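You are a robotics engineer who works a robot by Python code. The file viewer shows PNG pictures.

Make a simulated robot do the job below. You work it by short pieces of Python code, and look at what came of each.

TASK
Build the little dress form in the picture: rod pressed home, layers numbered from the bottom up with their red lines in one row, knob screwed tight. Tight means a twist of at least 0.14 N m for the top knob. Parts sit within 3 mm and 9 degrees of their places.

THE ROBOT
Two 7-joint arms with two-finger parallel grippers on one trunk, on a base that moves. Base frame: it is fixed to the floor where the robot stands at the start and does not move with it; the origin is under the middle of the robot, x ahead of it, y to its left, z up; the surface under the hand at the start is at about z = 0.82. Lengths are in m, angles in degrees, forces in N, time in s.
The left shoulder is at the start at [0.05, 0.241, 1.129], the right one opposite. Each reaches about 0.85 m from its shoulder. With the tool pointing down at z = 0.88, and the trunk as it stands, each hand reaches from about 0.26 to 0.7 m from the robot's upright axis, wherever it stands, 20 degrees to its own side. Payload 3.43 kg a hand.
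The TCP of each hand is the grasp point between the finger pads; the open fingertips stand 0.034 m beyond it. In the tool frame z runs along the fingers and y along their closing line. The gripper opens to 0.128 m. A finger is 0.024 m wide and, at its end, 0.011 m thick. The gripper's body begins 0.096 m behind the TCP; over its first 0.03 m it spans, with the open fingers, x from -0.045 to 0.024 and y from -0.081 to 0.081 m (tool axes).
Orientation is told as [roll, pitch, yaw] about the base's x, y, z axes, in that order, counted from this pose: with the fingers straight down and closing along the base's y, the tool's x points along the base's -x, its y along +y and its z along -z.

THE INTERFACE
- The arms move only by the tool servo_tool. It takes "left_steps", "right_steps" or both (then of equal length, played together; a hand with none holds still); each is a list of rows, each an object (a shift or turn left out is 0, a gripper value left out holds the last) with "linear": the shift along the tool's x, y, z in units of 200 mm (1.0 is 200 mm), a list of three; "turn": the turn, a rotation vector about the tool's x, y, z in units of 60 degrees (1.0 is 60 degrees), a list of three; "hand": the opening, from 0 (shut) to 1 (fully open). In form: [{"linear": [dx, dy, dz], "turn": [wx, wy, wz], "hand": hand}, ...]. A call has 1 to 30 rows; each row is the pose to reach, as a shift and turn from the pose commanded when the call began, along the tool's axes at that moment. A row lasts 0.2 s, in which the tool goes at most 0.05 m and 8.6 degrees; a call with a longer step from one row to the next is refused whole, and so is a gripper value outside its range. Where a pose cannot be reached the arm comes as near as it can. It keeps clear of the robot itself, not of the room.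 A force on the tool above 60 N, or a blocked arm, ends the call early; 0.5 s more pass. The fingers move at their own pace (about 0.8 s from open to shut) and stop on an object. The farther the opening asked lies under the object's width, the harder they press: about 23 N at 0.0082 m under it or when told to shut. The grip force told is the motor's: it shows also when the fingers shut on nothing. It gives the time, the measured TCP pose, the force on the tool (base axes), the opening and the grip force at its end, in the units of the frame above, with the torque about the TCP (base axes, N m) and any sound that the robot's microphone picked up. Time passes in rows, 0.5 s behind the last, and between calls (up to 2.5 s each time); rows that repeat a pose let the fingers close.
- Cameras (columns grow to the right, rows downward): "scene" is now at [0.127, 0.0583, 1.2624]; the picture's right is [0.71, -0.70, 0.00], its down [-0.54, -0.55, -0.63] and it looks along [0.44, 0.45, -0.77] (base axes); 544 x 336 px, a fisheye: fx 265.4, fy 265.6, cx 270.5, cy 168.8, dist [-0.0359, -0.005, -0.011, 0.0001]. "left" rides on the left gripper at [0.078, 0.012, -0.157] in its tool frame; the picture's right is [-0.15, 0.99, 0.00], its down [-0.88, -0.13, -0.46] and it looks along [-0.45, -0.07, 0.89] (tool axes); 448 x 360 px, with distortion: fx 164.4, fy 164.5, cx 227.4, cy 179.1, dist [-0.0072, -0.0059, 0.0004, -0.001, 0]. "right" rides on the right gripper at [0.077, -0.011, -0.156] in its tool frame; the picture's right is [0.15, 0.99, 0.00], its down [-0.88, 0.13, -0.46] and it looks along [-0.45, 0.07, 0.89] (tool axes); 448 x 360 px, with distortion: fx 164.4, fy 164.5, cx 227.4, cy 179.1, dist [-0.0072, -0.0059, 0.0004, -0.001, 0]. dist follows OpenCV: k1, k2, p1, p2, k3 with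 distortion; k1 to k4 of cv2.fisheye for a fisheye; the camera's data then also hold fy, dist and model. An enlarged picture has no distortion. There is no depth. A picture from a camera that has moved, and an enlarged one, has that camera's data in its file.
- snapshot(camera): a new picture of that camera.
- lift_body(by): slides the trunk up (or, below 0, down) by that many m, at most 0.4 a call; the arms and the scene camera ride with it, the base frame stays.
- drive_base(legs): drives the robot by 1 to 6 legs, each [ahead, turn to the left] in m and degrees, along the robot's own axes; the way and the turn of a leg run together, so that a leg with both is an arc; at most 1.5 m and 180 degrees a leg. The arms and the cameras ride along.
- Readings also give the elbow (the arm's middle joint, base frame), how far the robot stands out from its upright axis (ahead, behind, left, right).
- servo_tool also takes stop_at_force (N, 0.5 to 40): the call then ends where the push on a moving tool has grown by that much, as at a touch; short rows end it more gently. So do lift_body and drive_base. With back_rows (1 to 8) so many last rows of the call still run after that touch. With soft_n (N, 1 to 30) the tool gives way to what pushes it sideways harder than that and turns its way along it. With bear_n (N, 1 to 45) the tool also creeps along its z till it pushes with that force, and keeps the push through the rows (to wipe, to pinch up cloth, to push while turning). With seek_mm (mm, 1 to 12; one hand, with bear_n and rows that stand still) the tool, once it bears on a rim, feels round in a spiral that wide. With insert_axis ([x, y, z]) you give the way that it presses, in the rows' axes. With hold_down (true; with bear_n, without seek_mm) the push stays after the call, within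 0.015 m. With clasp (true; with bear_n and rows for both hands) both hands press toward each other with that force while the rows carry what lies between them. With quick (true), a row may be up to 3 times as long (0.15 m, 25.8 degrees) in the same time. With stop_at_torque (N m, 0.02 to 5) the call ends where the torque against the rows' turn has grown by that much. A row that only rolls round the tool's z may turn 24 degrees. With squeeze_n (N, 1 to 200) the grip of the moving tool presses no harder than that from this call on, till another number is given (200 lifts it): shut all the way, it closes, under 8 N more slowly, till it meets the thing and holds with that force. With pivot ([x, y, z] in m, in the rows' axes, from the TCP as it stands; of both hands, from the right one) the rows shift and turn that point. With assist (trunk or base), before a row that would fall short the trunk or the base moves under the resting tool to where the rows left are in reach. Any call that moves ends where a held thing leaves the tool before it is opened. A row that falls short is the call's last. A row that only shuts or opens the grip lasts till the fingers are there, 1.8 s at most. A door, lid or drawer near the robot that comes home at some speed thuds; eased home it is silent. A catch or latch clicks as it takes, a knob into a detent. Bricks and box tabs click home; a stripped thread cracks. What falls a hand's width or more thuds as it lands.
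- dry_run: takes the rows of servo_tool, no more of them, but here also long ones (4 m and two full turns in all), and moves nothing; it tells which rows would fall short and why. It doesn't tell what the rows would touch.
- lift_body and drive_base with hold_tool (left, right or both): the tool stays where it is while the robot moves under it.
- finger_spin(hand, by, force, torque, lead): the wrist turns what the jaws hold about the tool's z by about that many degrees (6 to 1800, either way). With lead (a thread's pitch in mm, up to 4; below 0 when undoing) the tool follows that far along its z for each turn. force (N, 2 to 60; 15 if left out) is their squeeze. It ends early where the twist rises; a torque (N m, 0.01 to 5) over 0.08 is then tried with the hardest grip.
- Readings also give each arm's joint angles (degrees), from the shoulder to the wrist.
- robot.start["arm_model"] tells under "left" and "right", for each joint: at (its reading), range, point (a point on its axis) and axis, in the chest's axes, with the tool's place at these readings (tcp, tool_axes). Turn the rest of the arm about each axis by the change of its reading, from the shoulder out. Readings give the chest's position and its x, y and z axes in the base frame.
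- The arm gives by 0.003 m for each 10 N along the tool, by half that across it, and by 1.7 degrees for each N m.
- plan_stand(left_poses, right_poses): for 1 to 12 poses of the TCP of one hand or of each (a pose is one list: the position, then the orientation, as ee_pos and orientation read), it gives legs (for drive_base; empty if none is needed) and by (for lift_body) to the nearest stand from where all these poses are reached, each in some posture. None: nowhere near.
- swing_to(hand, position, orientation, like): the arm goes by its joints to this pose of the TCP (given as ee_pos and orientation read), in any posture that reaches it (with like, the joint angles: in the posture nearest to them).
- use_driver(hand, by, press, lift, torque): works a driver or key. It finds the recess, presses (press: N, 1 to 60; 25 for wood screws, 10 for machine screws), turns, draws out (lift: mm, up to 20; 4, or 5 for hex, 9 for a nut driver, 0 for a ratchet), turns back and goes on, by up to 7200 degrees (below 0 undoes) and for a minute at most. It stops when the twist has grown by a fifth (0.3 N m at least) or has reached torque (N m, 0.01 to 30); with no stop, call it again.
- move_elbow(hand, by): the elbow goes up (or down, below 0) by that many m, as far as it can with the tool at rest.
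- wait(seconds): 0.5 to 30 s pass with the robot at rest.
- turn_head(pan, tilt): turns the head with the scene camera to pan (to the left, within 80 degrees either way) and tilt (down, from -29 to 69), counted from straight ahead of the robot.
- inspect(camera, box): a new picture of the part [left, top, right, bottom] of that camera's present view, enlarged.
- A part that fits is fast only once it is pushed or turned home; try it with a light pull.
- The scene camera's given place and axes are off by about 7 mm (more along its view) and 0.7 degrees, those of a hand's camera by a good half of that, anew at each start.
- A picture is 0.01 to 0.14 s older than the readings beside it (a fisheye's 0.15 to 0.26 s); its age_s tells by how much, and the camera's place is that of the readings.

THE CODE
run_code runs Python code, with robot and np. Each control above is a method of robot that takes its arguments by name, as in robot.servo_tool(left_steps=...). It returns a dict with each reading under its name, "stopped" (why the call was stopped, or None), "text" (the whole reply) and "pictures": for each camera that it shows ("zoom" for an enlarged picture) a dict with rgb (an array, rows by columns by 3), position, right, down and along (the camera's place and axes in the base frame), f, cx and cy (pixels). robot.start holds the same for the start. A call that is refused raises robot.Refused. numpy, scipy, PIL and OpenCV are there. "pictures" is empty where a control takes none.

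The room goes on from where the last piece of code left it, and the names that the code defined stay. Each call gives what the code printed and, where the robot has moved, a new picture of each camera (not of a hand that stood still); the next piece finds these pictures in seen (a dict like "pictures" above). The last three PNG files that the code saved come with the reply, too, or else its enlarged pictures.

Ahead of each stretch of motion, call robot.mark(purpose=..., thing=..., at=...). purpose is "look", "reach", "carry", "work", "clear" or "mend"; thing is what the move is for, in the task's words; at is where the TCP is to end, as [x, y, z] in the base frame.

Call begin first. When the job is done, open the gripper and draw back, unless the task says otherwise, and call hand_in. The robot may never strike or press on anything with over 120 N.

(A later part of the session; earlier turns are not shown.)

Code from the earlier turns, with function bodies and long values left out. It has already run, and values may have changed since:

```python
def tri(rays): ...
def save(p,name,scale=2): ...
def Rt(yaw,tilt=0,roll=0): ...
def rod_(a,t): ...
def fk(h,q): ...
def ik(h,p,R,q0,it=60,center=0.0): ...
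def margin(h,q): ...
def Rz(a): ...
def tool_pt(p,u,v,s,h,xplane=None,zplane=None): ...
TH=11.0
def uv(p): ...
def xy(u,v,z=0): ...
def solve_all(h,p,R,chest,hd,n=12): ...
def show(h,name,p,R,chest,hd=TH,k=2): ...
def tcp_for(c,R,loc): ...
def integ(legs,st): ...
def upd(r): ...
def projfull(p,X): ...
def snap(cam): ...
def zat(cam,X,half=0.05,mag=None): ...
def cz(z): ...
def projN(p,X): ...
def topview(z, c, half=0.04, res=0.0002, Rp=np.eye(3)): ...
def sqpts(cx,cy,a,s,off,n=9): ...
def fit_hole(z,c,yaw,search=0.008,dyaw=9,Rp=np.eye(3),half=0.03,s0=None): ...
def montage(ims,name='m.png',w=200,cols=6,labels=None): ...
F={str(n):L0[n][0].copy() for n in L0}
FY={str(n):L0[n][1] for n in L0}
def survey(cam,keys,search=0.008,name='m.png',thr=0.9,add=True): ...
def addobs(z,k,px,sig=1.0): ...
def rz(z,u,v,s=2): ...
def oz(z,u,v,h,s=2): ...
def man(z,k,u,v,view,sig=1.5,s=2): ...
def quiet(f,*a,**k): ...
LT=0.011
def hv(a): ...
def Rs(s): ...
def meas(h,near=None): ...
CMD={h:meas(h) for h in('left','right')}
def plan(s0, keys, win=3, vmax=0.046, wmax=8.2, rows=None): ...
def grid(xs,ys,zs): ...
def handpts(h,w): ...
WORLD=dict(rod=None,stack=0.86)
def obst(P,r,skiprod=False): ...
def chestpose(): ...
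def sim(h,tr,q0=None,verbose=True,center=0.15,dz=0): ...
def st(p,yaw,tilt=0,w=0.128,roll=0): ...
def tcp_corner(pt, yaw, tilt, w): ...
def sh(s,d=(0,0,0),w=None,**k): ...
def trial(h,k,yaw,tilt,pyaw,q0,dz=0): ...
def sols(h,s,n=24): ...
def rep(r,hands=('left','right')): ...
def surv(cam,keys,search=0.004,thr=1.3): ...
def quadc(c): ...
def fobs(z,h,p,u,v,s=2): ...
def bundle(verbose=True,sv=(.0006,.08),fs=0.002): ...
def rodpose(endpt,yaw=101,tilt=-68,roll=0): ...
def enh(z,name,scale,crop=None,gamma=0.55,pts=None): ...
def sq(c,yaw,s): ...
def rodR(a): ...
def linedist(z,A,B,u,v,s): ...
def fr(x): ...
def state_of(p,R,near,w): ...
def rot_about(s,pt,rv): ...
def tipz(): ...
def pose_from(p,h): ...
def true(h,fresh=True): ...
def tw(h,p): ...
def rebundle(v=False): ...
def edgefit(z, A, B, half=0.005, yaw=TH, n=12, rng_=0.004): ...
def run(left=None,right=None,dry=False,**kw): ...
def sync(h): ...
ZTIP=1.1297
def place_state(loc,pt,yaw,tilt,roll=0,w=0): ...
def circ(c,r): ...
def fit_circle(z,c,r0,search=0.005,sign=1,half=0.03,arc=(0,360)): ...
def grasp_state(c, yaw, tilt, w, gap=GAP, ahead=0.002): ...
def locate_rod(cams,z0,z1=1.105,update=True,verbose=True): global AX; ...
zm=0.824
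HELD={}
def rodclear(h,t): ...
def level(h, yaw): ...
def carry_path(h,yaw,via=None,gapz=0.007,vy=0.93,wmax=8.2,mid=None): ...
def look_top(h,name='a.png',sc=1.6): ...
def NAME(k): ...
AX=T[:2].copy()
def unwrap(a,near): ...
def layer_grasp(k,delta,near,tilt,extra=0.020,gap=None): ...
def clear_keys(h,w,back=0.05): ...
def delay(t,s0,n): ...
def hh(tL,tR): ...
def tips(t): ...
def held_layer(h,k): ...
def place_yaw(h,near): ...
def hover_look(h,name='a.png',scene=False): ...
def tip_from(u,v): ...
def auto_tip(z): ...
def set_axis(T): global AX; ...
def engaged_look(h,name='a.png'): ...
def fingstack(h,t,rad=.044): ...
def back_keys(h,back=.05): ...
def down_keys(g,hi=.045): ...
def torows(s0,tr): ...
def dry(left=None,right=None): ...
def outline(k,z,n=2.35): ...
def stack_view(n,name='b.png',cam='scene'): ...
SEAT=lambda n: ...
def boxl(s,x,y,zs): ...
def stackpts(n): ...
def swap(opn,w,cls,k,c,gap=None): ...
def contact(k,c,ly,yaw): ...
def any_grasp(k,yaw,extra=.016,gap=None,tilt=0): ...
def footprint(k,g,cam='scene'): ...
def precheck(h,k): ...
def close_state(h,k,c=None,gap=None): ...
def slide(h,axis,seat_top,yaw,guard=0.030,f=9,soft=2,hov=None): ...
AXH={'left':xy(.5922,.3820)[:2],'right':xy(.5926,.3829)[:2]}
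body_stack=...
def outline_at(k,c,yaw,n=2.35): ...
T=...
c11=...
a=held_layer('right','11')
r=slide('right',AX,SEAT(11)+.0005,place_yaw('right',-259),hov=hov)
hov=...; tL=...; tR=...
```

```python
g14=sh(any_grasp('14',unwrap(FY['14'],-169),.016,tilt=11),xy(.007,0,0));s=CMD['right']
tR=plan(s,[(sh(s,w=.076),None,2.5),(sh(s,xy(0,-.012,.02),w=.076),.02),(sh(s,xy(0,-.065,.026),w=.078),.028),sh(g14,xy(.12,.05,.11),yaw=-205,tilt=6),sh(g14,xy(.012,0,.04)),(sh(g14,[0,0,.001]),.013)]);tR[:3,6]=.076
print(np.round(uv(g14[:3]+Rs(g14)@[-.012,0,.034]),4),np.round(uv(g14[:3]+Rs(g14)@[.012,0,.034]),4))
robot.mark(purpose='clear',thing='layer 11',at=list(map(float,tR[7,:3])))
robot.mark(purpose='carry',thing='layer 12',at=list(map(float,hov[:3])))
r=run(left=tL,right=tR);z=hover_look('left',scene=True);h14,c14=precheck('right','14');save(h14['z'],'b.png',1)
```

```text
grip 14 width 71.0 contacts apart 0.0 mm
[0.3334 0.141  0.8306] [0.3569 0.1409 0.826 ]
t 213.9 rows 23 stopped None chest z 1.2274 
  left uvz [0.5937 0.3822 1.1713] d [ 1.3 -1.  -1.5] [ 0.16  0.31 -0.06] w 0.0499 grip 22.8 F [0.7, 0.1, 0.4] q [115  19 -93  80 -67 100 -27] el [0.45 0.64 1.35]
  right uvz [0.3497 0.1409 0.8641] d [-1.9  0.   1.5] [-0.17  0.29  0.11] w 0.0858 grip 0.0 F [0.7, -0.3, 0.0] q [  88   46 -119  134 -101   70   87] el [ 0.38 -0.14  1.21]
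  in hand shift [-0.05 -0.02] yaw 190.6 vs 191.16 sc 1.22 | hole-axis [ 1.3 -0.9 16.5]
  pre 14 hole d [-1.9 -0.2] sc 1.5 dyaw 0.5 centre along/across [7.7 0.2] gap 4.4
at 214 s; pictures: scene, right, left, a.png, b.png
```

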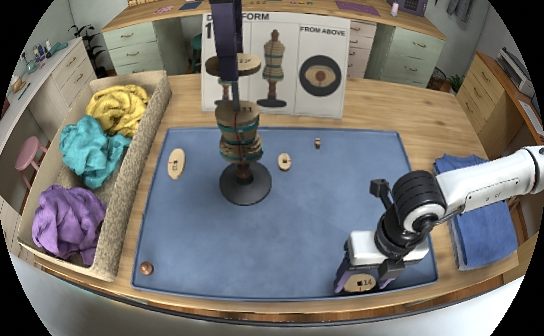

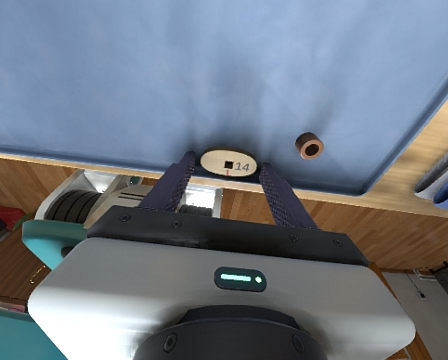

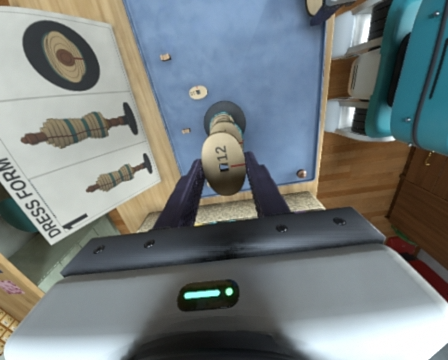

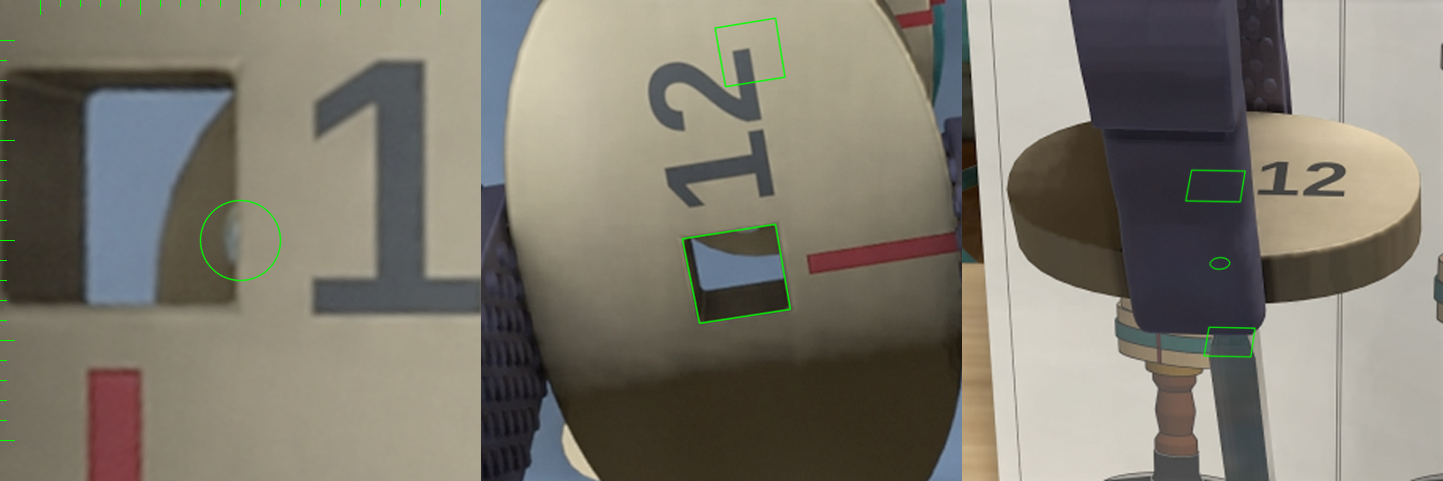

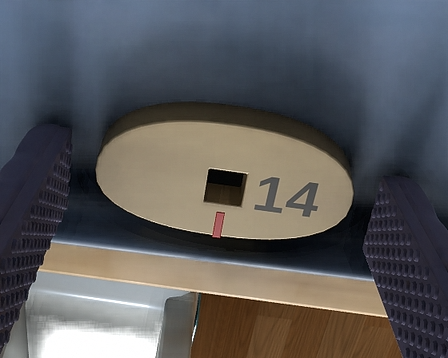

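```python
AXH['left']=xy(.5927,.3818)[:2];HELD['left']['delta']-=.3
r=slide('left',AXH['left'],SEAT(12)+.0005,place_yaw('left',101),hov=hov)
if not r['stopped']:
    WORLD['stack']=SEAT(12);sync('right');h14,c14=precheck('right','14')
    r=swap('left',.070,'right','14',c14,gap=.002);a=held_layer('right','14')
    s=CMD['left'];g13=layer_grasp('13',90,17,0,extra=.016)
    tL=plan(s,[(sh(s,xy(0,.012,.02)),.02),(sh(s,xy(0,.068,.026)),.028),sh(g13,xy(-.015,-.015,.14),yaw=50),sh(g13,[0,0,.045]),(sh(g13,[0,0,.0015]),.013)])
    sim('left',tL);print(fingstack('left',tL),[min(x[1] for x in body_stack(s_,12)) for s_ in tL])
    if dry(tL):
        robot.mark(purpose='reach',thing='layer 13',at=list(map(float,g13[:3])))
        r=run(left=tL);h13,c13=precheck('left','13');montage([a['z']['rgb'],h13['z']['rgb']],'a.png',400,2)
```

```text
t 216.2 rows 10 stopped None chest z 1.2274 
  left uvz [0.5915 0.3822 1.1371] d [-1.   0.5  1.4] [-0.17 -0.16 -0.  ] w 0.0499 grip 22.6 F [0.8, -0.2, 0.3] q [112  21 -94  84 -70  96 -25] el [0.45 0.65 1.34]
   in at [  -0.7    0.3 1112.1]
t 217.5 rows 5 stopped None chest z 1.2274 
  left uvz [0.5913 0.3825 1.0888] d [-0.1  0.2 -0.5] [ 0.1  -0.1  -0.16] w 0.0499 grip 22.8 F [1.4, 0.6, 2.0] q [108  22 -96  88 -73  91 -24] el [0.46 0.65 1.31]
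   part top at [0.5919 0.3823 1.0638] aimed 1.0643
  pre 14 hole d [-2.  -0.2] sc 1.5 dyaw 0.4 centre along/across [ 8.2 -0. ] gap 4.5
t 218.7 rows 3 stopped None chest z 1.2274 
  left uvz [0.5898 0.3816 1.0886] d [-1.6 -0.8 -0.2] [-0.05  0.04  0.47] w 0.0698 grip 0.1 F [0.0, -0.5, 0.4] q [108  22 -96  88 -73  91 -24] el [0.45 0.65 1.31]
  right uvz [0.3498 0.1409 0.8619] d [-0.1  0.2 -0.4] [0.07 0.01 0.09] w 0.0707 grip 23.3 F [-0.6, 0.0, 0.4] q [  88   46 -119  133 -102   70   87] el [ 0.38 -0.14  1.21]
  held 14 loc [ 3.2  0.1 27.3] delta 0.1 sc 1.5 s 10.98 w 0.0707 vs 36.0
 left n=20 err=0.0 margin=(np.float64(25.0), 6, 2) q=[  78   42  -96   82  -97   75 -131] el=[0.42 0.75 1.18] [('fing-rod', 26, 1), ('body-basket', 36, 19), ('fing-basket', 40, 19)]
[ 0  0  8 12 19 33 44 56 67 76 82 85 85 86 88 89 89 89 89 89] [9, 7, 11, 18, 27, 39, 50, 62, 73, 82, 75, 69, 67, 67, 68, 72, 68, 66, 65, 65]
dry: every row is in reach
t 223.1 rows 20 stopped None chest z 1.2275 
  left uvz [0.6418 0.5633 0.8626] d [ 1.3 -0.2  1.1] [ 0.13  0.2  -0.26] w 0.0586 grip 0.1 F [-1.0, 0.0, 0.7] q [  84   41 -104   82  -92   71 -131] el [0.42 0.75 1.2 ]
  pre 13 hole d [ 0.7 -0.5] sc 1.48 dyaw 1.1 centre along/across [-0.2 -0.1] gap 4.6
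at 223 s; pictures: scene, right, left, a.png
```

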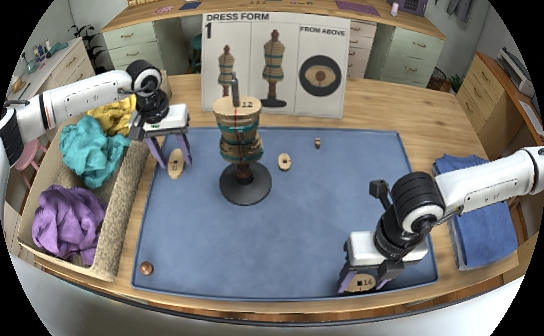

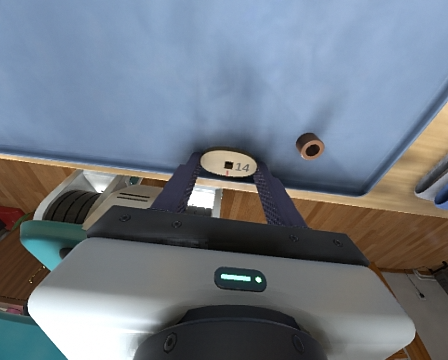

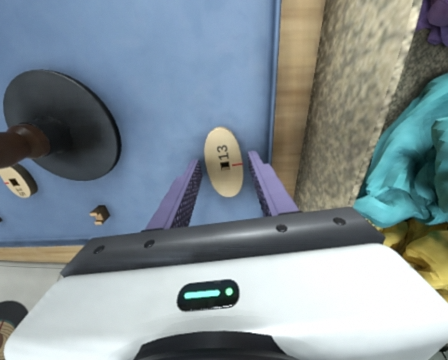

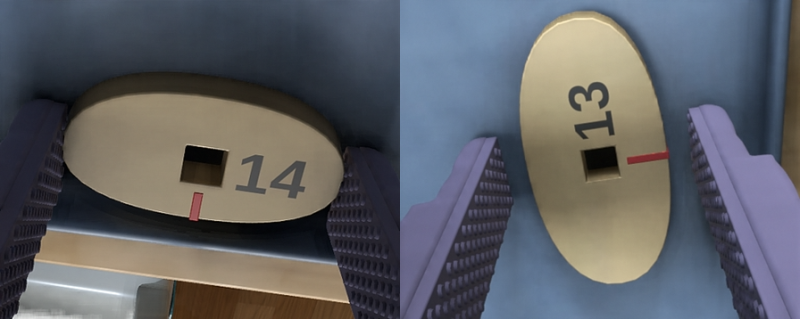

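```python
r=run(left=np.array([close_state('left','13',c13)]*3));a=held_layer('left','13')
set_axis(AXH['left'])
tL,hov=carry_path('left',place_yaw('left',101),vy=.9);sim('left',tL);print(rodclear('left',tL))
if abs(a['yaw']-FY['13'])<5 and dry(tL):
    robot.mark(purpose='carry',thing='layer 13',at=list(map(float,hov[:3])))
    r=run(left=tL);z=hover_look('left',scene=True)
```

```text
t 224.4 rows 3 stopped None chest z 1.2275 
  left uvz [0.6417 0.5628 0.8589] d [-0.1 -0.6 -2.1] [-0.09 -0.02 -0.06] w 0.043 grip 22.9 F [0.9, 0.6, 0.2] q [  84   41 -104   82  -92   71 -131] el [0.42 0.75 1.2 ]
  held 13 loc [ 1.8  1.  24.5] delta 88.8 sc 1.48 s 10.22 w 0.043 vs 43.0
  axis [0.5927 0.3818]
 left n=18 err=0.0 margin=(np.float64(19.0), 6, 12) q=[ 121   19 -102   81  -61   94  -28] el=[0.43 0.64 1.38] [('fing-rod', 7, 17), ('body-basket', 36, 0), ('body-stack', 47, 5)]
[136 136 133 126 116 105  94  83  72  61  50  39  21  21  18  13   9   7]
dry: every row is in reach
t 228.3 rows 18 stopped None chest z 1.2277 
  left uvz [0.5952 0.3826 1.1725] d [ 1.7 -0.9  0.3] [-0.29  0.23  0.37] w 0.043 grip 23.3 F [-0.3, 0.1, 0.9] q [115  19 -93  79 -68 100 -26] el [0.45 0.64 1.35]
  in hand shift [-0.17  0.53] yaw 192.21 vs 190.71 sc 1.5 | hole-axis [ 1.5 -0.8 18.3]
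at 228 s; pictures: scene, left, a.png
```

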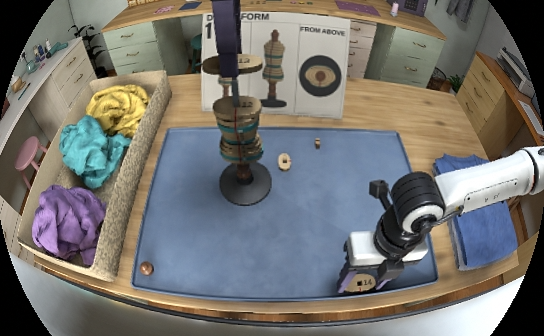

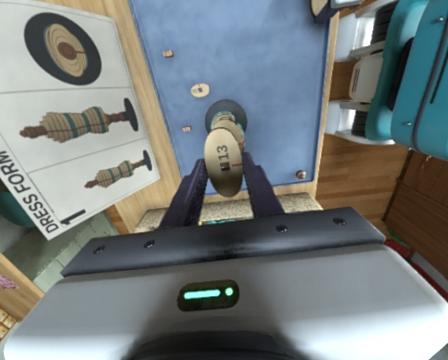

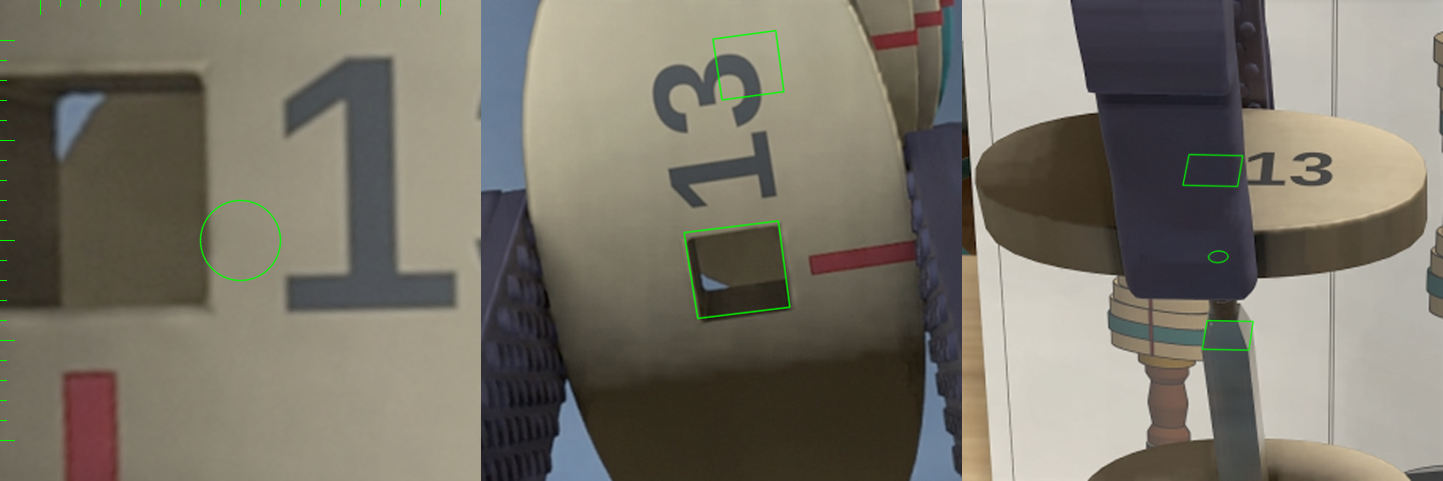

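```python
def refit(h,delta=None):
    H=HELD[h];s=CMD[h];P=s[:3]+Rs(s)@H['loc'];z=zat(h,P,0.03);hl=fit_hole(z,P,s[3]+H['delta'],.002,dyaw=3)
    H['loc']=Rs(s).T@(hl['X']-s[:3]);H['delta']=hl['yaw']-s[3] if delta is None else delta;print('  refit',np.round(H['loc']*1e3,1),H['delta'],hl['s'],hl['score'])
refit('left',90.1)
r=slide('left',AXH['left'],SEAT(13)+.0005,place_yaw('left',101),hov=hov)
# knob: measure from the head camera
snap('scene');zk=zat('scene',F['knob'],0.04);save(zk,'a.png',1.3)
snap('left');zk2=zat('left',F['knob'],0.04);save(zk2,'b.png',1.6)
```

```text
refit [ 1.3  1.2 24.5] 90.1 0.010755751405216545 1.498732895768724
t 230.7 rows 10 stopped None chest z 1.2277 
  left uvz [0.5943 0.3814 1.1365] d [ 0.2 -1.4  1.3] [ 0.47  0.19 -0.31] w 0.043 grip 23.0 F [1.1, -1.2, 0.1] q [112  21 -94  84 -70  96 -24] el [0.45 0.64 1.34]
   in at [   0.7   -1.5 1112. ]
t 231.9 rows 5 stopped None chest z 1.2278 
  left uvz [0.5935 0.382  1.1007] d [-0.7  0.6  0.8] [ 0.03 -0.2   0.03] w 0.043 grip 23.3 F [-0.2, -1.6, 4.4] q [109  22 -96  87 -73  92 -23] el [0.45 0.65 1.32]
   part top at [0.5926 0.3808 1.0762] aimed 1.0753
at 232 s; pictures: scene, left, a.png, b.png
```

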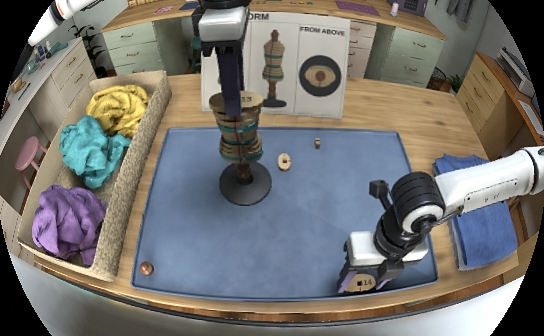

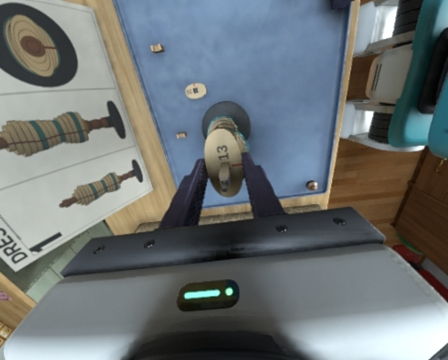

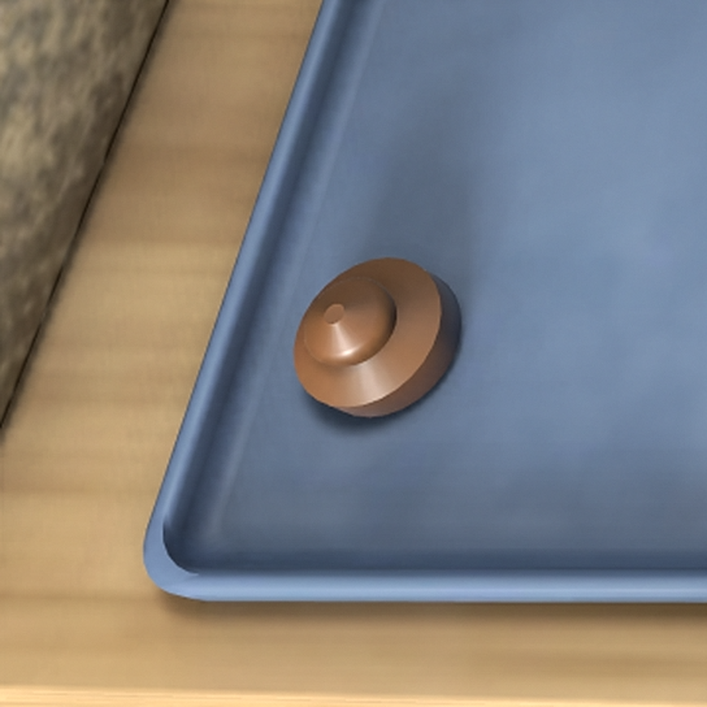

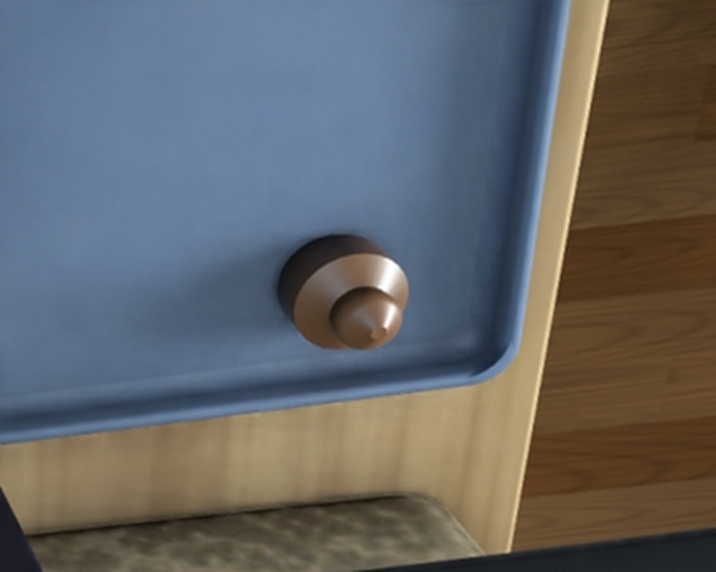

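```python
KT,rr=tri([rz(zk,334,314,1.3),rz(zk2,378,333,1.6)]);print(uv(KT),rr)
K0=np.r_[KT[:2],zm]
prof=[(0,.013),(.003,.0145),(.016,.0145),(.024,.006),(.030,.0085),(KT[2]-zm,.002)]
a=enh(zk,None,1.3,(230,200,530,470),pts=[circ(K0+[0,0,h_],r_) for h_,r_ in prof[:3]],gamma=.8);b=enh(zk2,None,1.6,(200,170,500,440),pts=[circ(K0+[0,0,h_],r_) for h_,r_ in prof[:3]],gamma=.8)
montage([a,b],'a.png',560,2)
WORLD['stack']=SEAT(13)
for yaw in(11,191,101):
    gk=st(K0+[0,0,.034+.002],yaw,0,.042);s=CMD['left']
    t=plan(s,[(sh(s,xy(0,.068,.026)),.028),sh(gk,xy(.10,-.02,.12)),sh(gk,xy(.03,0,.03)),(gk,.013)]);print(yaw);sim('left',t);dry(t)
```

```text
[0.3642 0.5821 0.8519] [np.float64(0.0007331720719032473), np.float64(0.000733172071903225)]
11
 left n=23 err=0.0 margin=(np.float64(1.0), 4, 22) q=[  54   75  -88  143 -122   78 -108] el=[0.26 0.85 1.17] [('fing-rod', 0, 1), ('body-basket', 31, 22), ('fing-basket', 31, 22)]
dry: every row is in reach
191
 left n=23 err=0.0 margin=(np.float64(1.0), 4, 22) q=[  51   75  -86  143 -123   78   72] el=[0.26 0.85 1.17] [('fing-rod', 0, 1), ('body-basket', 31, 22), ('fing-basket', 31, 22)]
dry: every row is in reach
101
 left n=17 err=0.0 margin=(np.float64(1.0), 4, 16) q=[  52   75  -86  143 -123   78  -18] el=[0.26 0.85 1.17] [('fing-rod', 0, 1), ('body-basket', 42, 16), ('fing-basket', 61, 13)]
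dry: every row is in reach
at 232 s; pictures: scene, a.png
```

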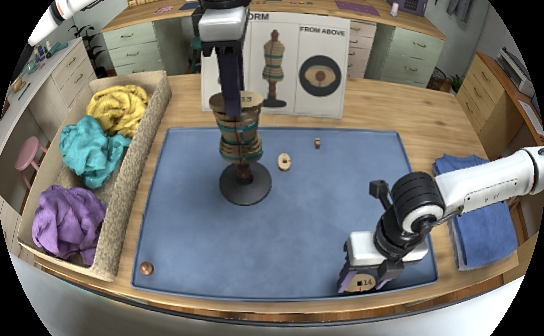

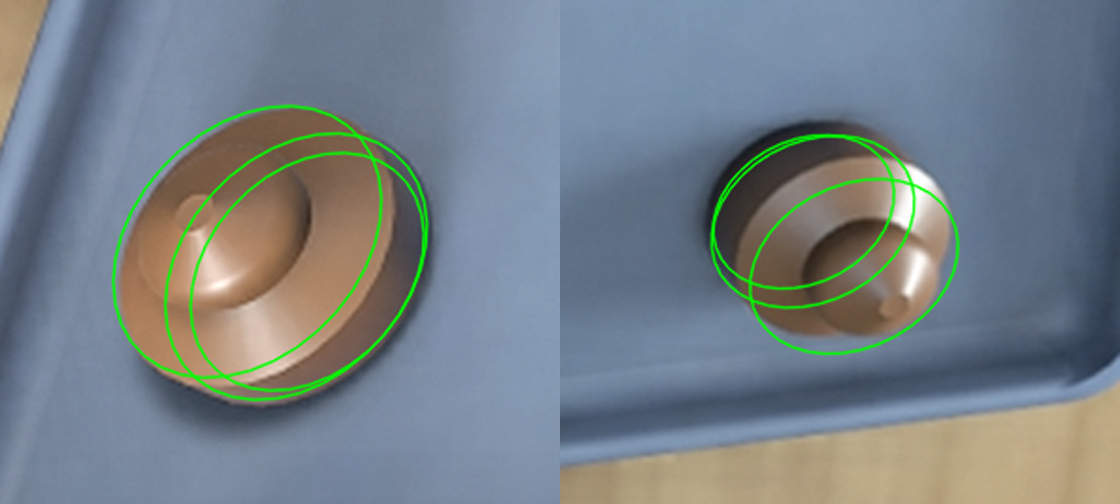

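```python
K0=oz(zk,334,314,.858,1.3);K0[2]=zm;print(uv(K0))
gk=st(K0+[0,0,.034+.002],191,0,.042);s=sync('left');sync('right')
prek=sh(gk,xy(.04,-.004,.03))
tL=plan(s,[(sh(s,w=.064),None,2.5),(sh(s,xy(0,.012,.02),w=.064),.02),(sh(s,xy(0,.072,.026),w=.064),.028),sh(gk,xy(.12,-.04,.13),yaw=155),(prek,.035)]);tL[:3,6]=.064
AXH['right']=xy(.5929,.3829)[:2];set_axis(AXH['right'])
tR,hov=carry_path('right',place_yaw('right',-169),vy=.9,mid=[(xy(.44,.17,.91),-169)])
H=HELD['right'];s0=CMD['right'];y_,tl_,ro_=level('right',place_yaw('right',-169));top=np.r_[AX,ZTIP+LT+.007]
tR=plan(s0,[(sh(s0,xy(.006,0,.014)),.012),(place_state(H['loc'],xy(.44,.17,.90),-169,tl_,ro_),.04),place_state(H['loc'],top+xy(-.02,-.075,.018),y_,tl_,ro_),(sh(hov,[0,0,.012]),.035),(hov,.012)]);tR[:,6]=0
tR=delay(tR,s0,2)
sim('left',tL);sim('right',tR);print(fingstack('left',tL),rodclear('right',tR),hh(tL,tR))
if dry(tL,tR):
    robot.mark(purpose='clear',thing='layer 13',at=list(map(float,tL[7,:3])))
    robot.mark(purpose='carry',thing='layer 14',at=list(map(float,hov[:3])))
    r=run(left=tL,right=tR);z=hover_look('right',scene=True);zk3=zat('left',K0+[0,0,.015],0.03);save(zk3,'b.png',1.6)
```

```text
[0.3631 0.5797 0.824 ]
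  axis [0.5929 0.3829]
 left n=20 err=0.0 margin=(np.float64(5.0), 4, 19) q=[  67   72  -91  139 -112   81   70] el=[0.29 0.85 1.18] [('fing-rod', 22, 3), ('fing-basket', 40, 19), ('body-basket', 43, 19)]
 right n=20 err=0.0 margin=(np.float64(6.0), 2, 18) q=[ 114  -16 -101   32  -54  108   50] el=[0.43 0.18 1.34] [('fing-rod', 7, 19), ('body-rod', 71, 11), ('body-stack', 74, 9)]
[  0   0   0   0   5  12  16  28  43  60  77  94 110 125 138 152 166 178 185 188] [302 302 302 298 286 264 236 210 184 159 134 109  85  60  34  20  19  13   9   7] [209 209 209 211 210 200 181 156 128 111  94  83  87 113 121 121 129 142 153 157]
dry: every row is in reach
t 237.1 rows 20 stopped None chest z 1.223 
  left uvz [0.4039 0.5781 0.8883] d [ 0.8  2.4 -1.7] [-0.03  0.04 -0.06] w 0.0417 grip 0.1 F [0.7, -0.3, 0.3] q [  94   70 -120  139 -109   72   73] el [0.3  0.85 1.22]
  right uvz [0.5954 0.3839 1.1763] d [0.3 0.9 1.1] [ 0.04 -0.04  0.06] w 0.0707 grip 22.8 F [0.2, 0.5, -0.5] q [112 -17 -94  31 -61 111  50] el [0.43 0.18 1.33]
  in hand shift [ 0.26 -0.08] yaw -168.73 vs -168.96 sc 0.45 | hole-axis [ 0.4  0.8 19.1]
at 237 s; pictures: scene, right, left, a.png, b.png
```

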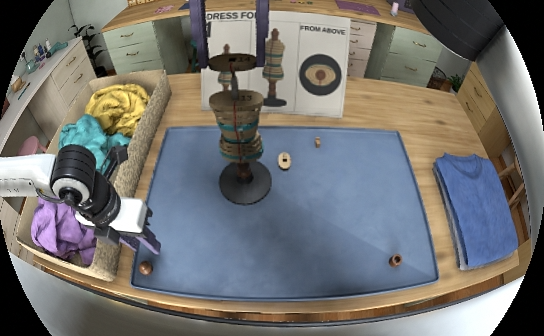

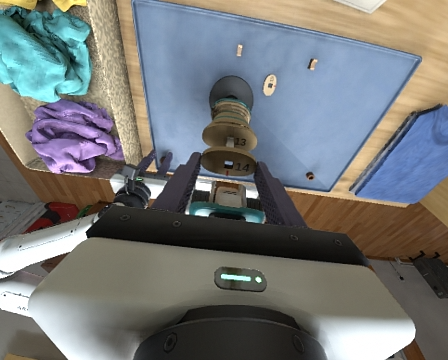

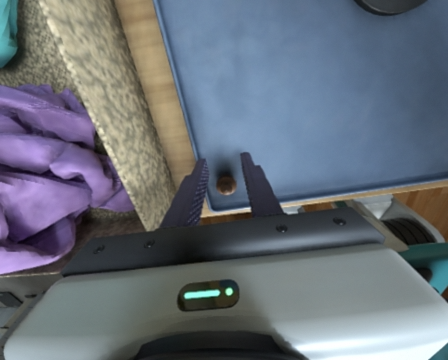

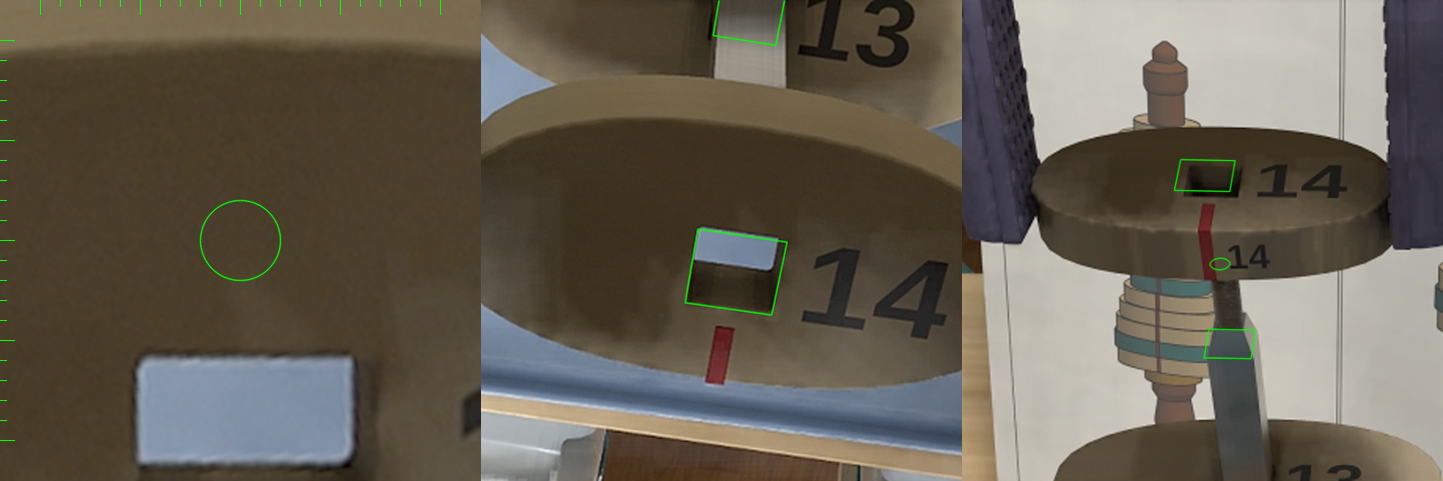

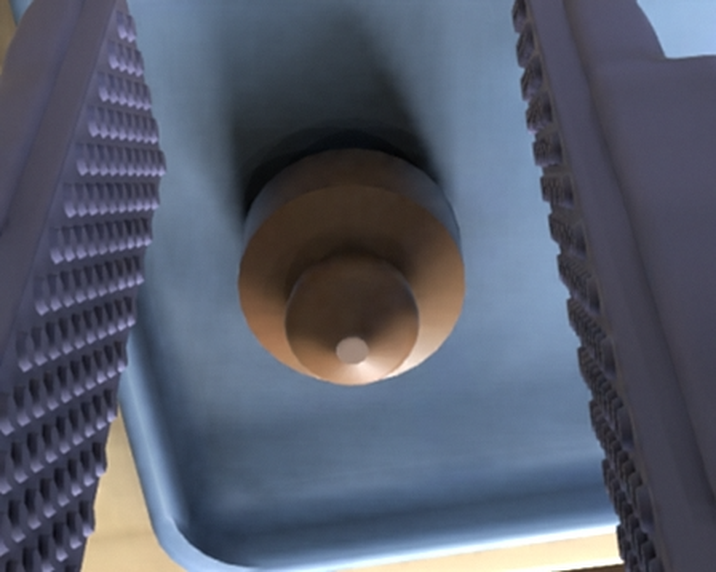

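```python
KT,rr=tri([rz(zk,334,314,1.3),rz(zk3,352,350,1.6)]);print('knob top',uv(KT),rr)
r=slide('right',xy(.5929,.3833)[:2],SEAT(14)+.001,place_yaw('right',-169),hov=hov)
if not r['stopped']:
    WORLD['stack']=SEAT(14);s=CMD['right'];g15=layer_grasp('15',90,-167,-6,extra=.018)
    tR=plan(s,[(sh(s,w=.090),None,2.5),(sh(s,xy(.004,0,.024),w=.090),.02),(sh(s,xy(.004,-.01,.058),w=.090,tilt=4),.028),sh(s,xy(.035,-.12,.05),w=.07,tilt=-3),sh(g15,xy(.005,-.03,.15)),sh(g15,[0,0,.045]),(sh(g15,[0,0,.0015]),.013)]);tR[:3,6]=.09
    sim('right',tR);print(fingstack('right',tR),[min(x[1] for x in body_stack(s_,14)) for s_ in tR]);dry(right=tR)
```

```text
knob top [0.364  0.5818 0.8539] [np.float64(4.290889820406209e-05), np.float64(4.2908898204016945e-05)]
t 239.5 rows 10 stopped None chest z 1.223 
  right uvz [0.5935 0.3829 1.1384] d [-1.7 -0.7  0.2] [ 0.19 -0.04  0.03] w 0.0707 grip 23.0 F [1.1, -1.2, 0.2] q [109 -13 -95  40 -62 106  54] el [0.44 0.16 1.32]
   in at [  -1.6   -0.6 1110.9]
t 240.6 rows 4 stopped None chest z 1.223 
  right uvz [0.5941 0.3829 1.1119] d [ 0.7  0.  -2.3] [0.07 0.13 0.03] w 0.0707 grip 22.6 F [-1.3, -0.7, 0.9] q [107 -12 -96  43 -63 103  55] el [0.45 0.15 1.31]
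   part top at [0.5919 0.3827 1.0845] aimed 1.0868
 right n=20 err=0.0 margin=(np.float64(10.0), 2, 3) q=[  80    8  -99   67 -101   74   59] el=[0.46 0.05 1.17] [('body-stack', 0, 13), ('fore-stack', 1, 19), ('fing-rod', 3, 6)]
[ 1  1  1  0 11 29 42 45 33 37 43 41 35 28 20 16 16 16 16 16] [2, 2, 2, 5, 14, 30, 42, 45, 39, 42, 47, 48, 18, 6, 1, 1, 2, 1, 2, 1]
dry: every row is in reach
at 241 s; pictures: scene, right
```

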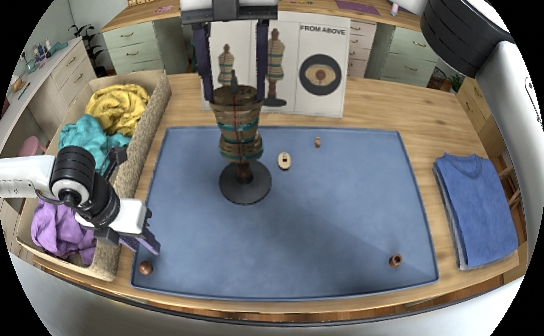

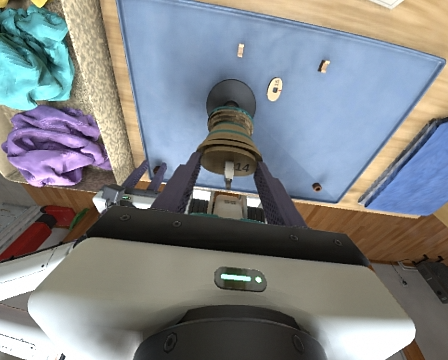

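```python
s=CMD['right'];g15=any_grasp('15',unwrap(FY['15'],-80),.018,tilt=-18)
tR=plan(s,[(sh(s,w=.090),None,2.5),(sh(s,xy(0,0,.024),w=.090),.02),(sh(s,xy(0,0,.075),w=.090,tilt=3),.028),sh(s,xy(.02,-.10,.07),w=.075,tilt=-4,yaw=-150),sh(g15,xy(0,-.04,.14),yaw=-95),sh(g15,xy(0,-.008,.045)),(sh(g15,[0,0,.0015]),.013)]);tR[:3,6]=.09
sim('right',tR);print(fingstack('right',tR),[min(x[1] for x in body_stack(s_,14)) for s_ in tR])
if dry(right=tR):
    robot.mark(purpose='clear',thing='layer 14',at=list(map(float,tR[7,:3])))
    robot.mark(purpose='reach',thing='layer 15',at=list(map(float,g15[:3])))
    r=run(right=tR);h15,c15=precheck('right','15');save(h15['z'],'b.png',1);stack_view(14,'a.png')
```

```text
grip 15 width 47.0 contacts apart 0.0 mm
 right n=24 err=0.0 margin=(np.float64(10.0), 2, 3) q=[ 74  17 -90  68 -90  67 -45] el=[0.45 0.   1.14] [('cam-stack', 5, 23), ('fing-rod', 17, 7), ('cam-rod', 44, 23)]
[ 1  1  1  0 12 34 53 63 60 48 34 23 29 36 44 51 52 47 41 36 34 32 31 31] [2, 2, 2, 4, 15, 36, 53, 63, 60, 50, 39, 28, 29, 37, 50, 58, 52, 51, 35, 19, 14, 13, 12, 12]
dry: every row is in reach
t 246.0 rows 24 stopped None chest z 1.2251 
  right uvz [0.6495 0.2894 0.8645] d [0.7 0.7 1. ] [-0.05 -0.05  0.3 ] w 0.0656 grip 0.2 F [-0.6, 0.3, 0.5] q [ 78  17 -96  68 -85  64 -45] el [0.45 0.   1.16]
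  pre 15 hole d [-0.4 -0.9] sc 1.5 dyaw 0.5 centre along/across [-0.2 -1.4] gap 4.5
at 246 s; pictures: scene, right, b.png, a.png
```

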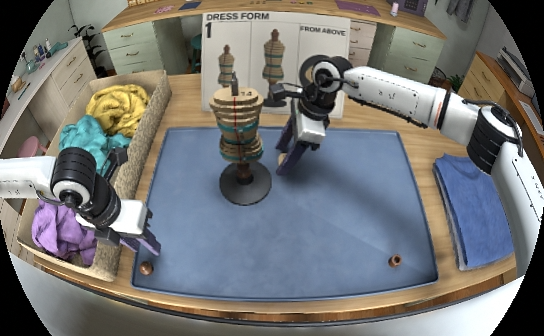

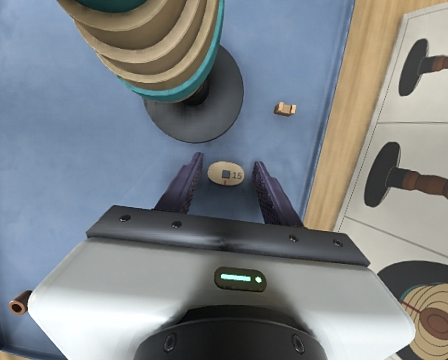

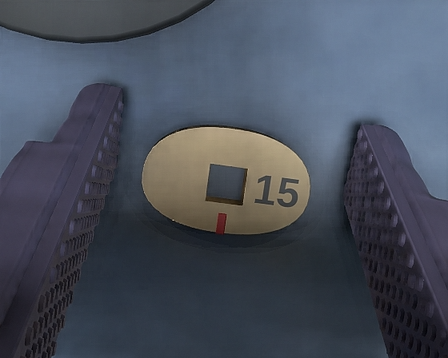

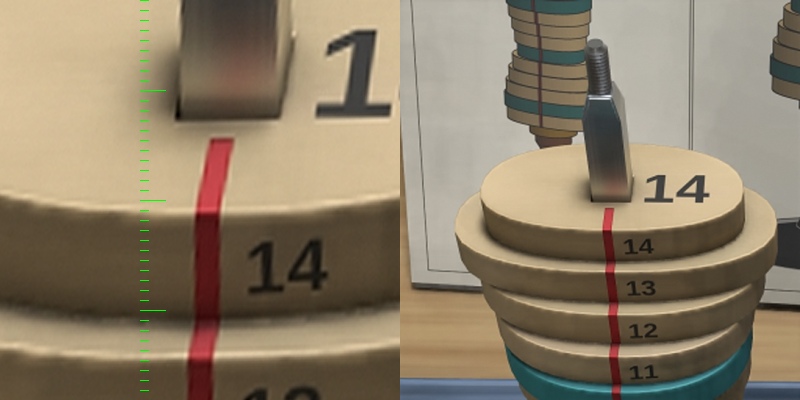

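```python
r=run(right=np.array([close_state('right','15',c15)]*3));a=held_layer('right','15')
H=HELD['right'];s0=CMD['right'];y_,tl_,ro_=level('right',place_yaw('right',-169));top=np.r_[AX,ZTIP+LT+.007];hov=place_state(H['loc'],top,y_,tl_,ro_)
tR=plan(s0,[(sh(s0,xy(.003,-.008,.022)),.014),(place_state(H['loc'],xy(.655,.25,.96),-100,tl_,ro_),.04),place_state(H['loc'],top+xy(.02,-.075,.016),y_+12,tl_,ro_),(sh(hov,[0,0,.012]),.035),(hov,.012)]);tR[:,6]=0
sim('right',tR);print(rodclear('right',tR),[min(x[1] for x in body_stack(sh(s_,w=.047),14)) for s_ in tR])
if abs(a['yaw']-FY['15'])<8 and dry(right=tR):
    robot.mark(purpose='carry',thing='layer 15',at=list(map(float,hov[:3])))
    r=run(right=tR);z=hover_look('right');T=auto_tip(z)
```

```text
t 247.3 rows 3 stopped None chest z 1.2251 
  right uvz [0.6492 0.2884 0.8626] d [ 0.8 -1.  -0.4] [-0.02 -0.03 -0.05] w 0.0465 grip 22.6 F [0.1, 0.4, -0.6] q [ 78  17 -96  68 -85  63 -45] el [ 0.45 -0.    1.16]
  held 15 loc [-9.3 -0.  26.5] delta 0.7 sc 1.5 s 10.73 w 0.0465 vs 29.0
 right n=18 err=0.0 margin=(np.float64(22.0), 2, 16) q=[122  -1 -97  76 -75  86  76] el=[0.42 0.1  1.39] [('cam-stack', 6, 0), ('fing-rod', 7, 17), ('cam-rod', 45, 0)]
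[ 81  83  89  97 105 109 106  97  87  78  68  58  42  19  18  13   9   7] [13, 15, 21, 38, 57, 56, 58, 48, 36, 31, 28, 40, 56, 66, 66, 60, 56, 54]
dry: every row is in reach
t 251.3 rows 18 stopped None chest z 1.2282 
  right uvz [0.5922 0.383  1.1763] d [-1.4 -0.   0.6] [ 0.19 -0.02 -0.38] w 0.0465 grip 23.1 F [-1.5, -0.3, 0.1] q [118  -1 -92  77 -80  90  77] el [0.43 0.1  1.37]
  in hand shift [-0.1  -0.17] yaw -168.78 vs -168.81 sc 1.5 | hole-axis [-1.3  0.2 18.6]
  tip blob [258. 265.] [  80   79 4734]
at 251 s; pictures: scene, right, a.png
```

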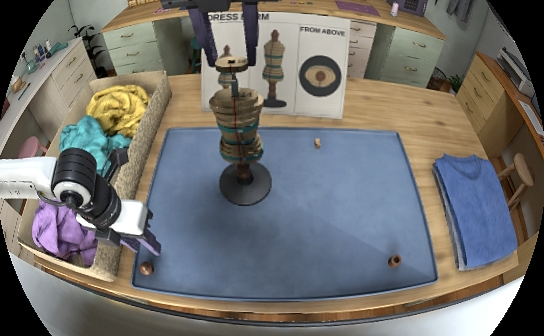

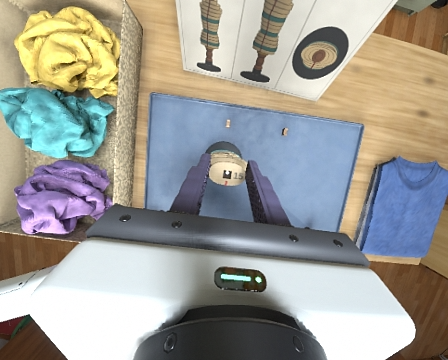

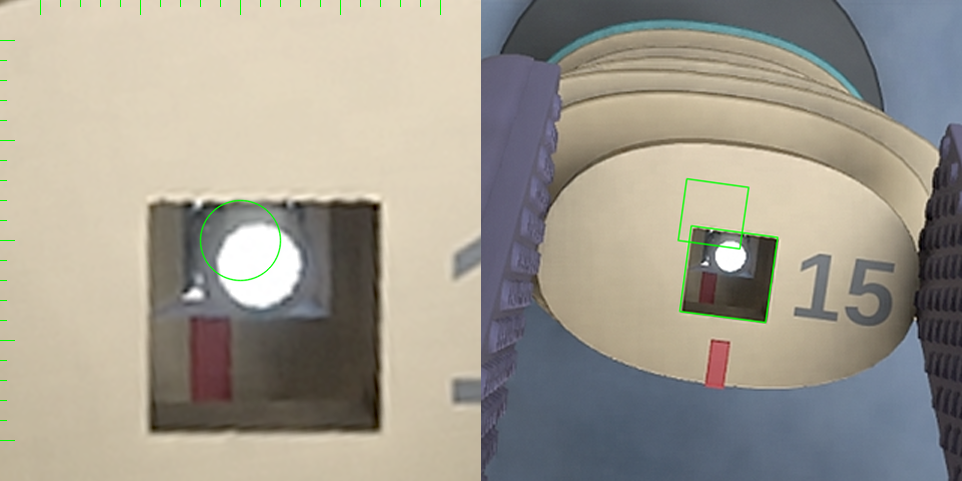

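```python
set_axis(T);r=slide('right',AX,SEAT(15)-.0003,place_yaw('right',-169),hov=hov)
if not r['stopped']:
    WORLD['stack']=SEAT(15);s=CMD['right'];print(uv(F['neck']))
    gn=st(np.r_[F['neck'][:2],zm+.004+.034],-130,0,.044)
    tR=plan(s,[(sh(s,w=.066),None,2.5),(sh(s,xy(-.008,0,.022),w=.066),.02),(sh(s,xy(-.025,-.004,.058),w=.066),.028),sh(s,xy(-.04,-.11,.04),w=.055,tilt=-10,yaw=-160),sh(gn,xy(.07,.02,.11)),sh(gn,xy(.012,0,.04)),(gn,.014)]);tR[:3,6]=.066
    sim('right',tR);print(fingstack('right',tR),[min(x[1] for x in body_stack(s_,15)) for s_ in tR])
    if dry(right=tR):
        robot.mark(purpose='clear',thing='layer 15',at=list(map(float,tR[7,:3])))
        robot.mark(purpose='reach',thing='neck',at=list(map(float,gn[:3])))
        r=run(right=tR);z=zat('right',F['neck'],0.035);hn=fit_circle(z,F['neck'],.0075,.005);print(uv(hn['X']-F['neck'])*1e3,hn['r'],hn['score']);save(z,'b.png',1);stack_view(15,'a.png')
```

```text
axis [0.5917 0.382 ]
t 254.2 rows 13 stopped None chest z 1.2282 
  right uvz [0.5933 0.3834 1.1244] d [ 1.3  1.4 -0.2] [-0.2  -0.05  0.32] w 0.0465 grip 23.0 F [0.0, -0.6, 0.3] q [114   0 -96  82 -84  86  81] el [0.45 0.1  1.35]
   in at [   1.1    1.2 1096.3]
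   part top at [0.5927 0.3832 1.0963] aimed 1.0965
[0.3895 0.0535 0.845 ]
 right n=22 err=0.0 margin=(np.float64(7.0), 4, 17) q=[  60   71  -89  136 -117   79   27] el=[ 0.26 -0.21  1.17] [('fing-rod', 10, 6), ('body-rod', 86, 0), ('wrist-rod', 104, 0)]
[  0   0   0   0  12  30  39  38  37  64 101 138 175 210 244 273 294 308 314 316 317 317] [3, 3, 3, 4, 16, 31, 42, 44, 53, 72, 104, 141, 171, 181, 187, 198, 212, 222, 228, 230, 231, 232]
dry: every row is in reach
t 259.4 rows 22 stopped None chest z 1.228 
  right uvz [0.3885 0.0537 0.8627] d [-1.   0.2  0.7] [0.08 0.09 0.04] w 0.0448 grip 0.1 F [0.3, -0.8, 0.4] q [  82   69 -114  136 -115   71   32] el [ 0.28 -0.21  1.2 ]
[ 0.2389 -1.0388  0.    ] 0.007456191887199384 0.9979710533870544
at 259 s; pictures: scene, right, b.png, a.png
```

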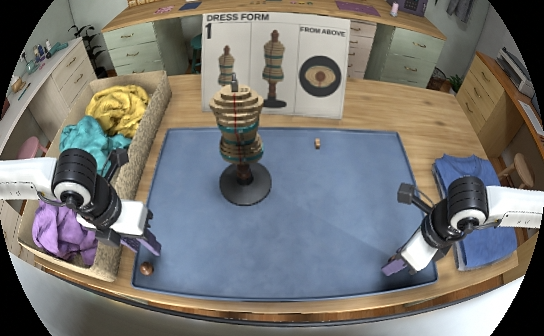

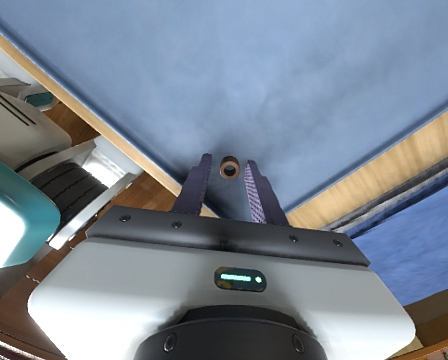

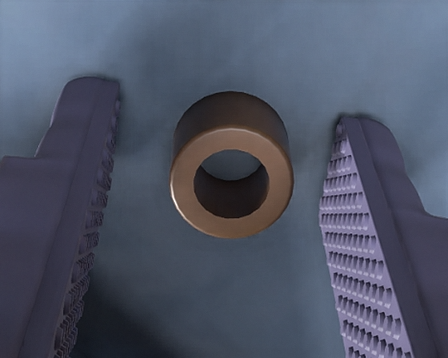

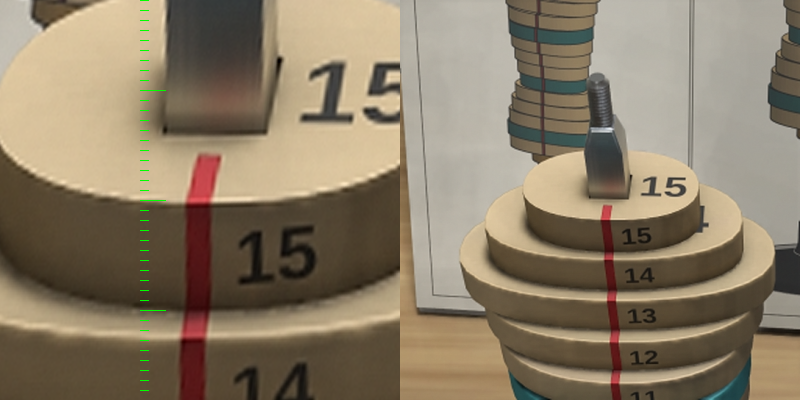

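```python
s=CMD['right'].copy();e=(hn['X']-s[:3])@Rs(s)[:,1]
r=run(right=np.array([sh(s,Rs(s)[:,1]*e*.8,w=0)]*3))
z=zat('right',F['neck'],0.035);hn=fit_circle(z,F['neck'],.0075,.004);s=CMD['right'].copy()
NH=F['neck'][2]-zm;HELD['right']=dict(k='neck',loc=Rs(s).T@(hn['X']-s[:3]),th=NH,rad=.013,s=s,delta=0);print(HELD['right']['loc'],NH,hn['score'])
H=HELD['right'];y_,tl_,ro_=level('right',-79);top=np.r_[AX,ZTIP+NH+.007];hov=place_state(H['loc'],top,y_,tl_,ro_)
tR=plan(s,[(sh(s,xy(.006,0,.016)),.013),(place_state(H['loc'],xy(.47,.11,.93),-118,tl_,ro_),.04),place_state(H['loc'],top+xy(-.02,-.075,.016),y_-4,tl_,ro_),(sh(hov,[0,0,.012]),.035),(hov,.012)]);tR[:,6]=0
sL=sync('left');K0=np.r_[KT[:2],zm];gk=st(K0+[0,0,.034+.0025],121,0,.040);ap=hv(121-180)
tL=plan(sL,[sh(gk,xy(.036,-.042,.022),yaw=140),(sh(gk,ap*.032+[0,0,.003]),.02),(gk,.010)])
sim('right',tR);sim('left',tL);print(rodclear('right',tR))
def knobclear(s):
    P=grid(np.linspace(-.012,.012,7),[s[6]/2,s[6]/2+.011,-s[6]/2,-s[6]/2-.011],[.034,.028,.02])@Rs(s).T+s[:3];h_=P[:,2]-zm;r_=np.interp(h_,[0,.014,.02,.03,.031],[.0145,.0145,.009,.007,-.02])
    return round((np.linalg.norm(P[:,:2]-K0[:2],axis=1)-r_).min()*1e3),round(uv(P[(P@Rz(TH))[:,1].argmax()])[1],3),round((P@Rz(TH))[:,0].min(),3)
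print([knobclear(s_) for s_ in tL]);ok=dry(tL,tR)
```

```text
t 260.1 rows 3 stopped None chest z 1.228 
  right uvz [0.3894 0.0523 0.8622] d [ 0.1 -0.3 -0.6] [ 0.    0.04 -0.07] w 0.0225 grip 22.7 F [-0.5, 0.5, 0.1] q [  82   69 -113  136 -115   71   31] el [ 0.28 -0.21  1.2 ]
[ 0.001  -0.      0.0172] 0.02097642247370013 0.975323750149792
 right n=18 err=0.0 margin=(np.float64(8.0), 4, 0) q=[ 119   -7 -100   56  -59   96  -30] el=[0.43 0.13 1.37] [('fing-rod', 10, 17), ('cam-stack', 112, 7), ('cam-rod', 117, 8)]
 left n=15 err=0.0 margin=(np.float64(1.0), 4, 13) q=[  51   75  -85  143 -123   79    2] el=[0.26 0.85 1.17] [('fing-basket', 38, 0), ('body-basket', 39, 14), ('wrist-basket', 72, 14)]
[365 362 350 329 301 272 243 213 183 153 123  93  62  30  18  13   9   7]
[(30, np.float64(0.61), np.float64(0.39)), (25, np.float64(0.607), np.float64(0.388)), (26, np.float64(0.603), np.float64(0.384)), (27, np.float64(0.597), np.float64(0.38)), (29, np.float64(0.59), np.float64(0.376)), (32, np.float64(0.583), np.float64(0.373)), (35, np.float64(0.576), np.float64(0.369)), (33, np.float64(0.572), np.float64(0.363)), (22, np.float64(0.572), np.float64(0.355)), (14, np.float64(0.575), np.float64(0.346)), (9, np.float64(0.581), np.float64(0.34)), (6, np.float64(0.59), np.float64(0.336)), (6, np.float64(0.598), np.float64(0.333)), (6, np.float64(0.602), np.float64(0.331)), (5, np.float64(0.604), np.float64(0.331))]
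dry: every row is in reach
at 260 s; pictures: scene, right, 758_zoom.png
```

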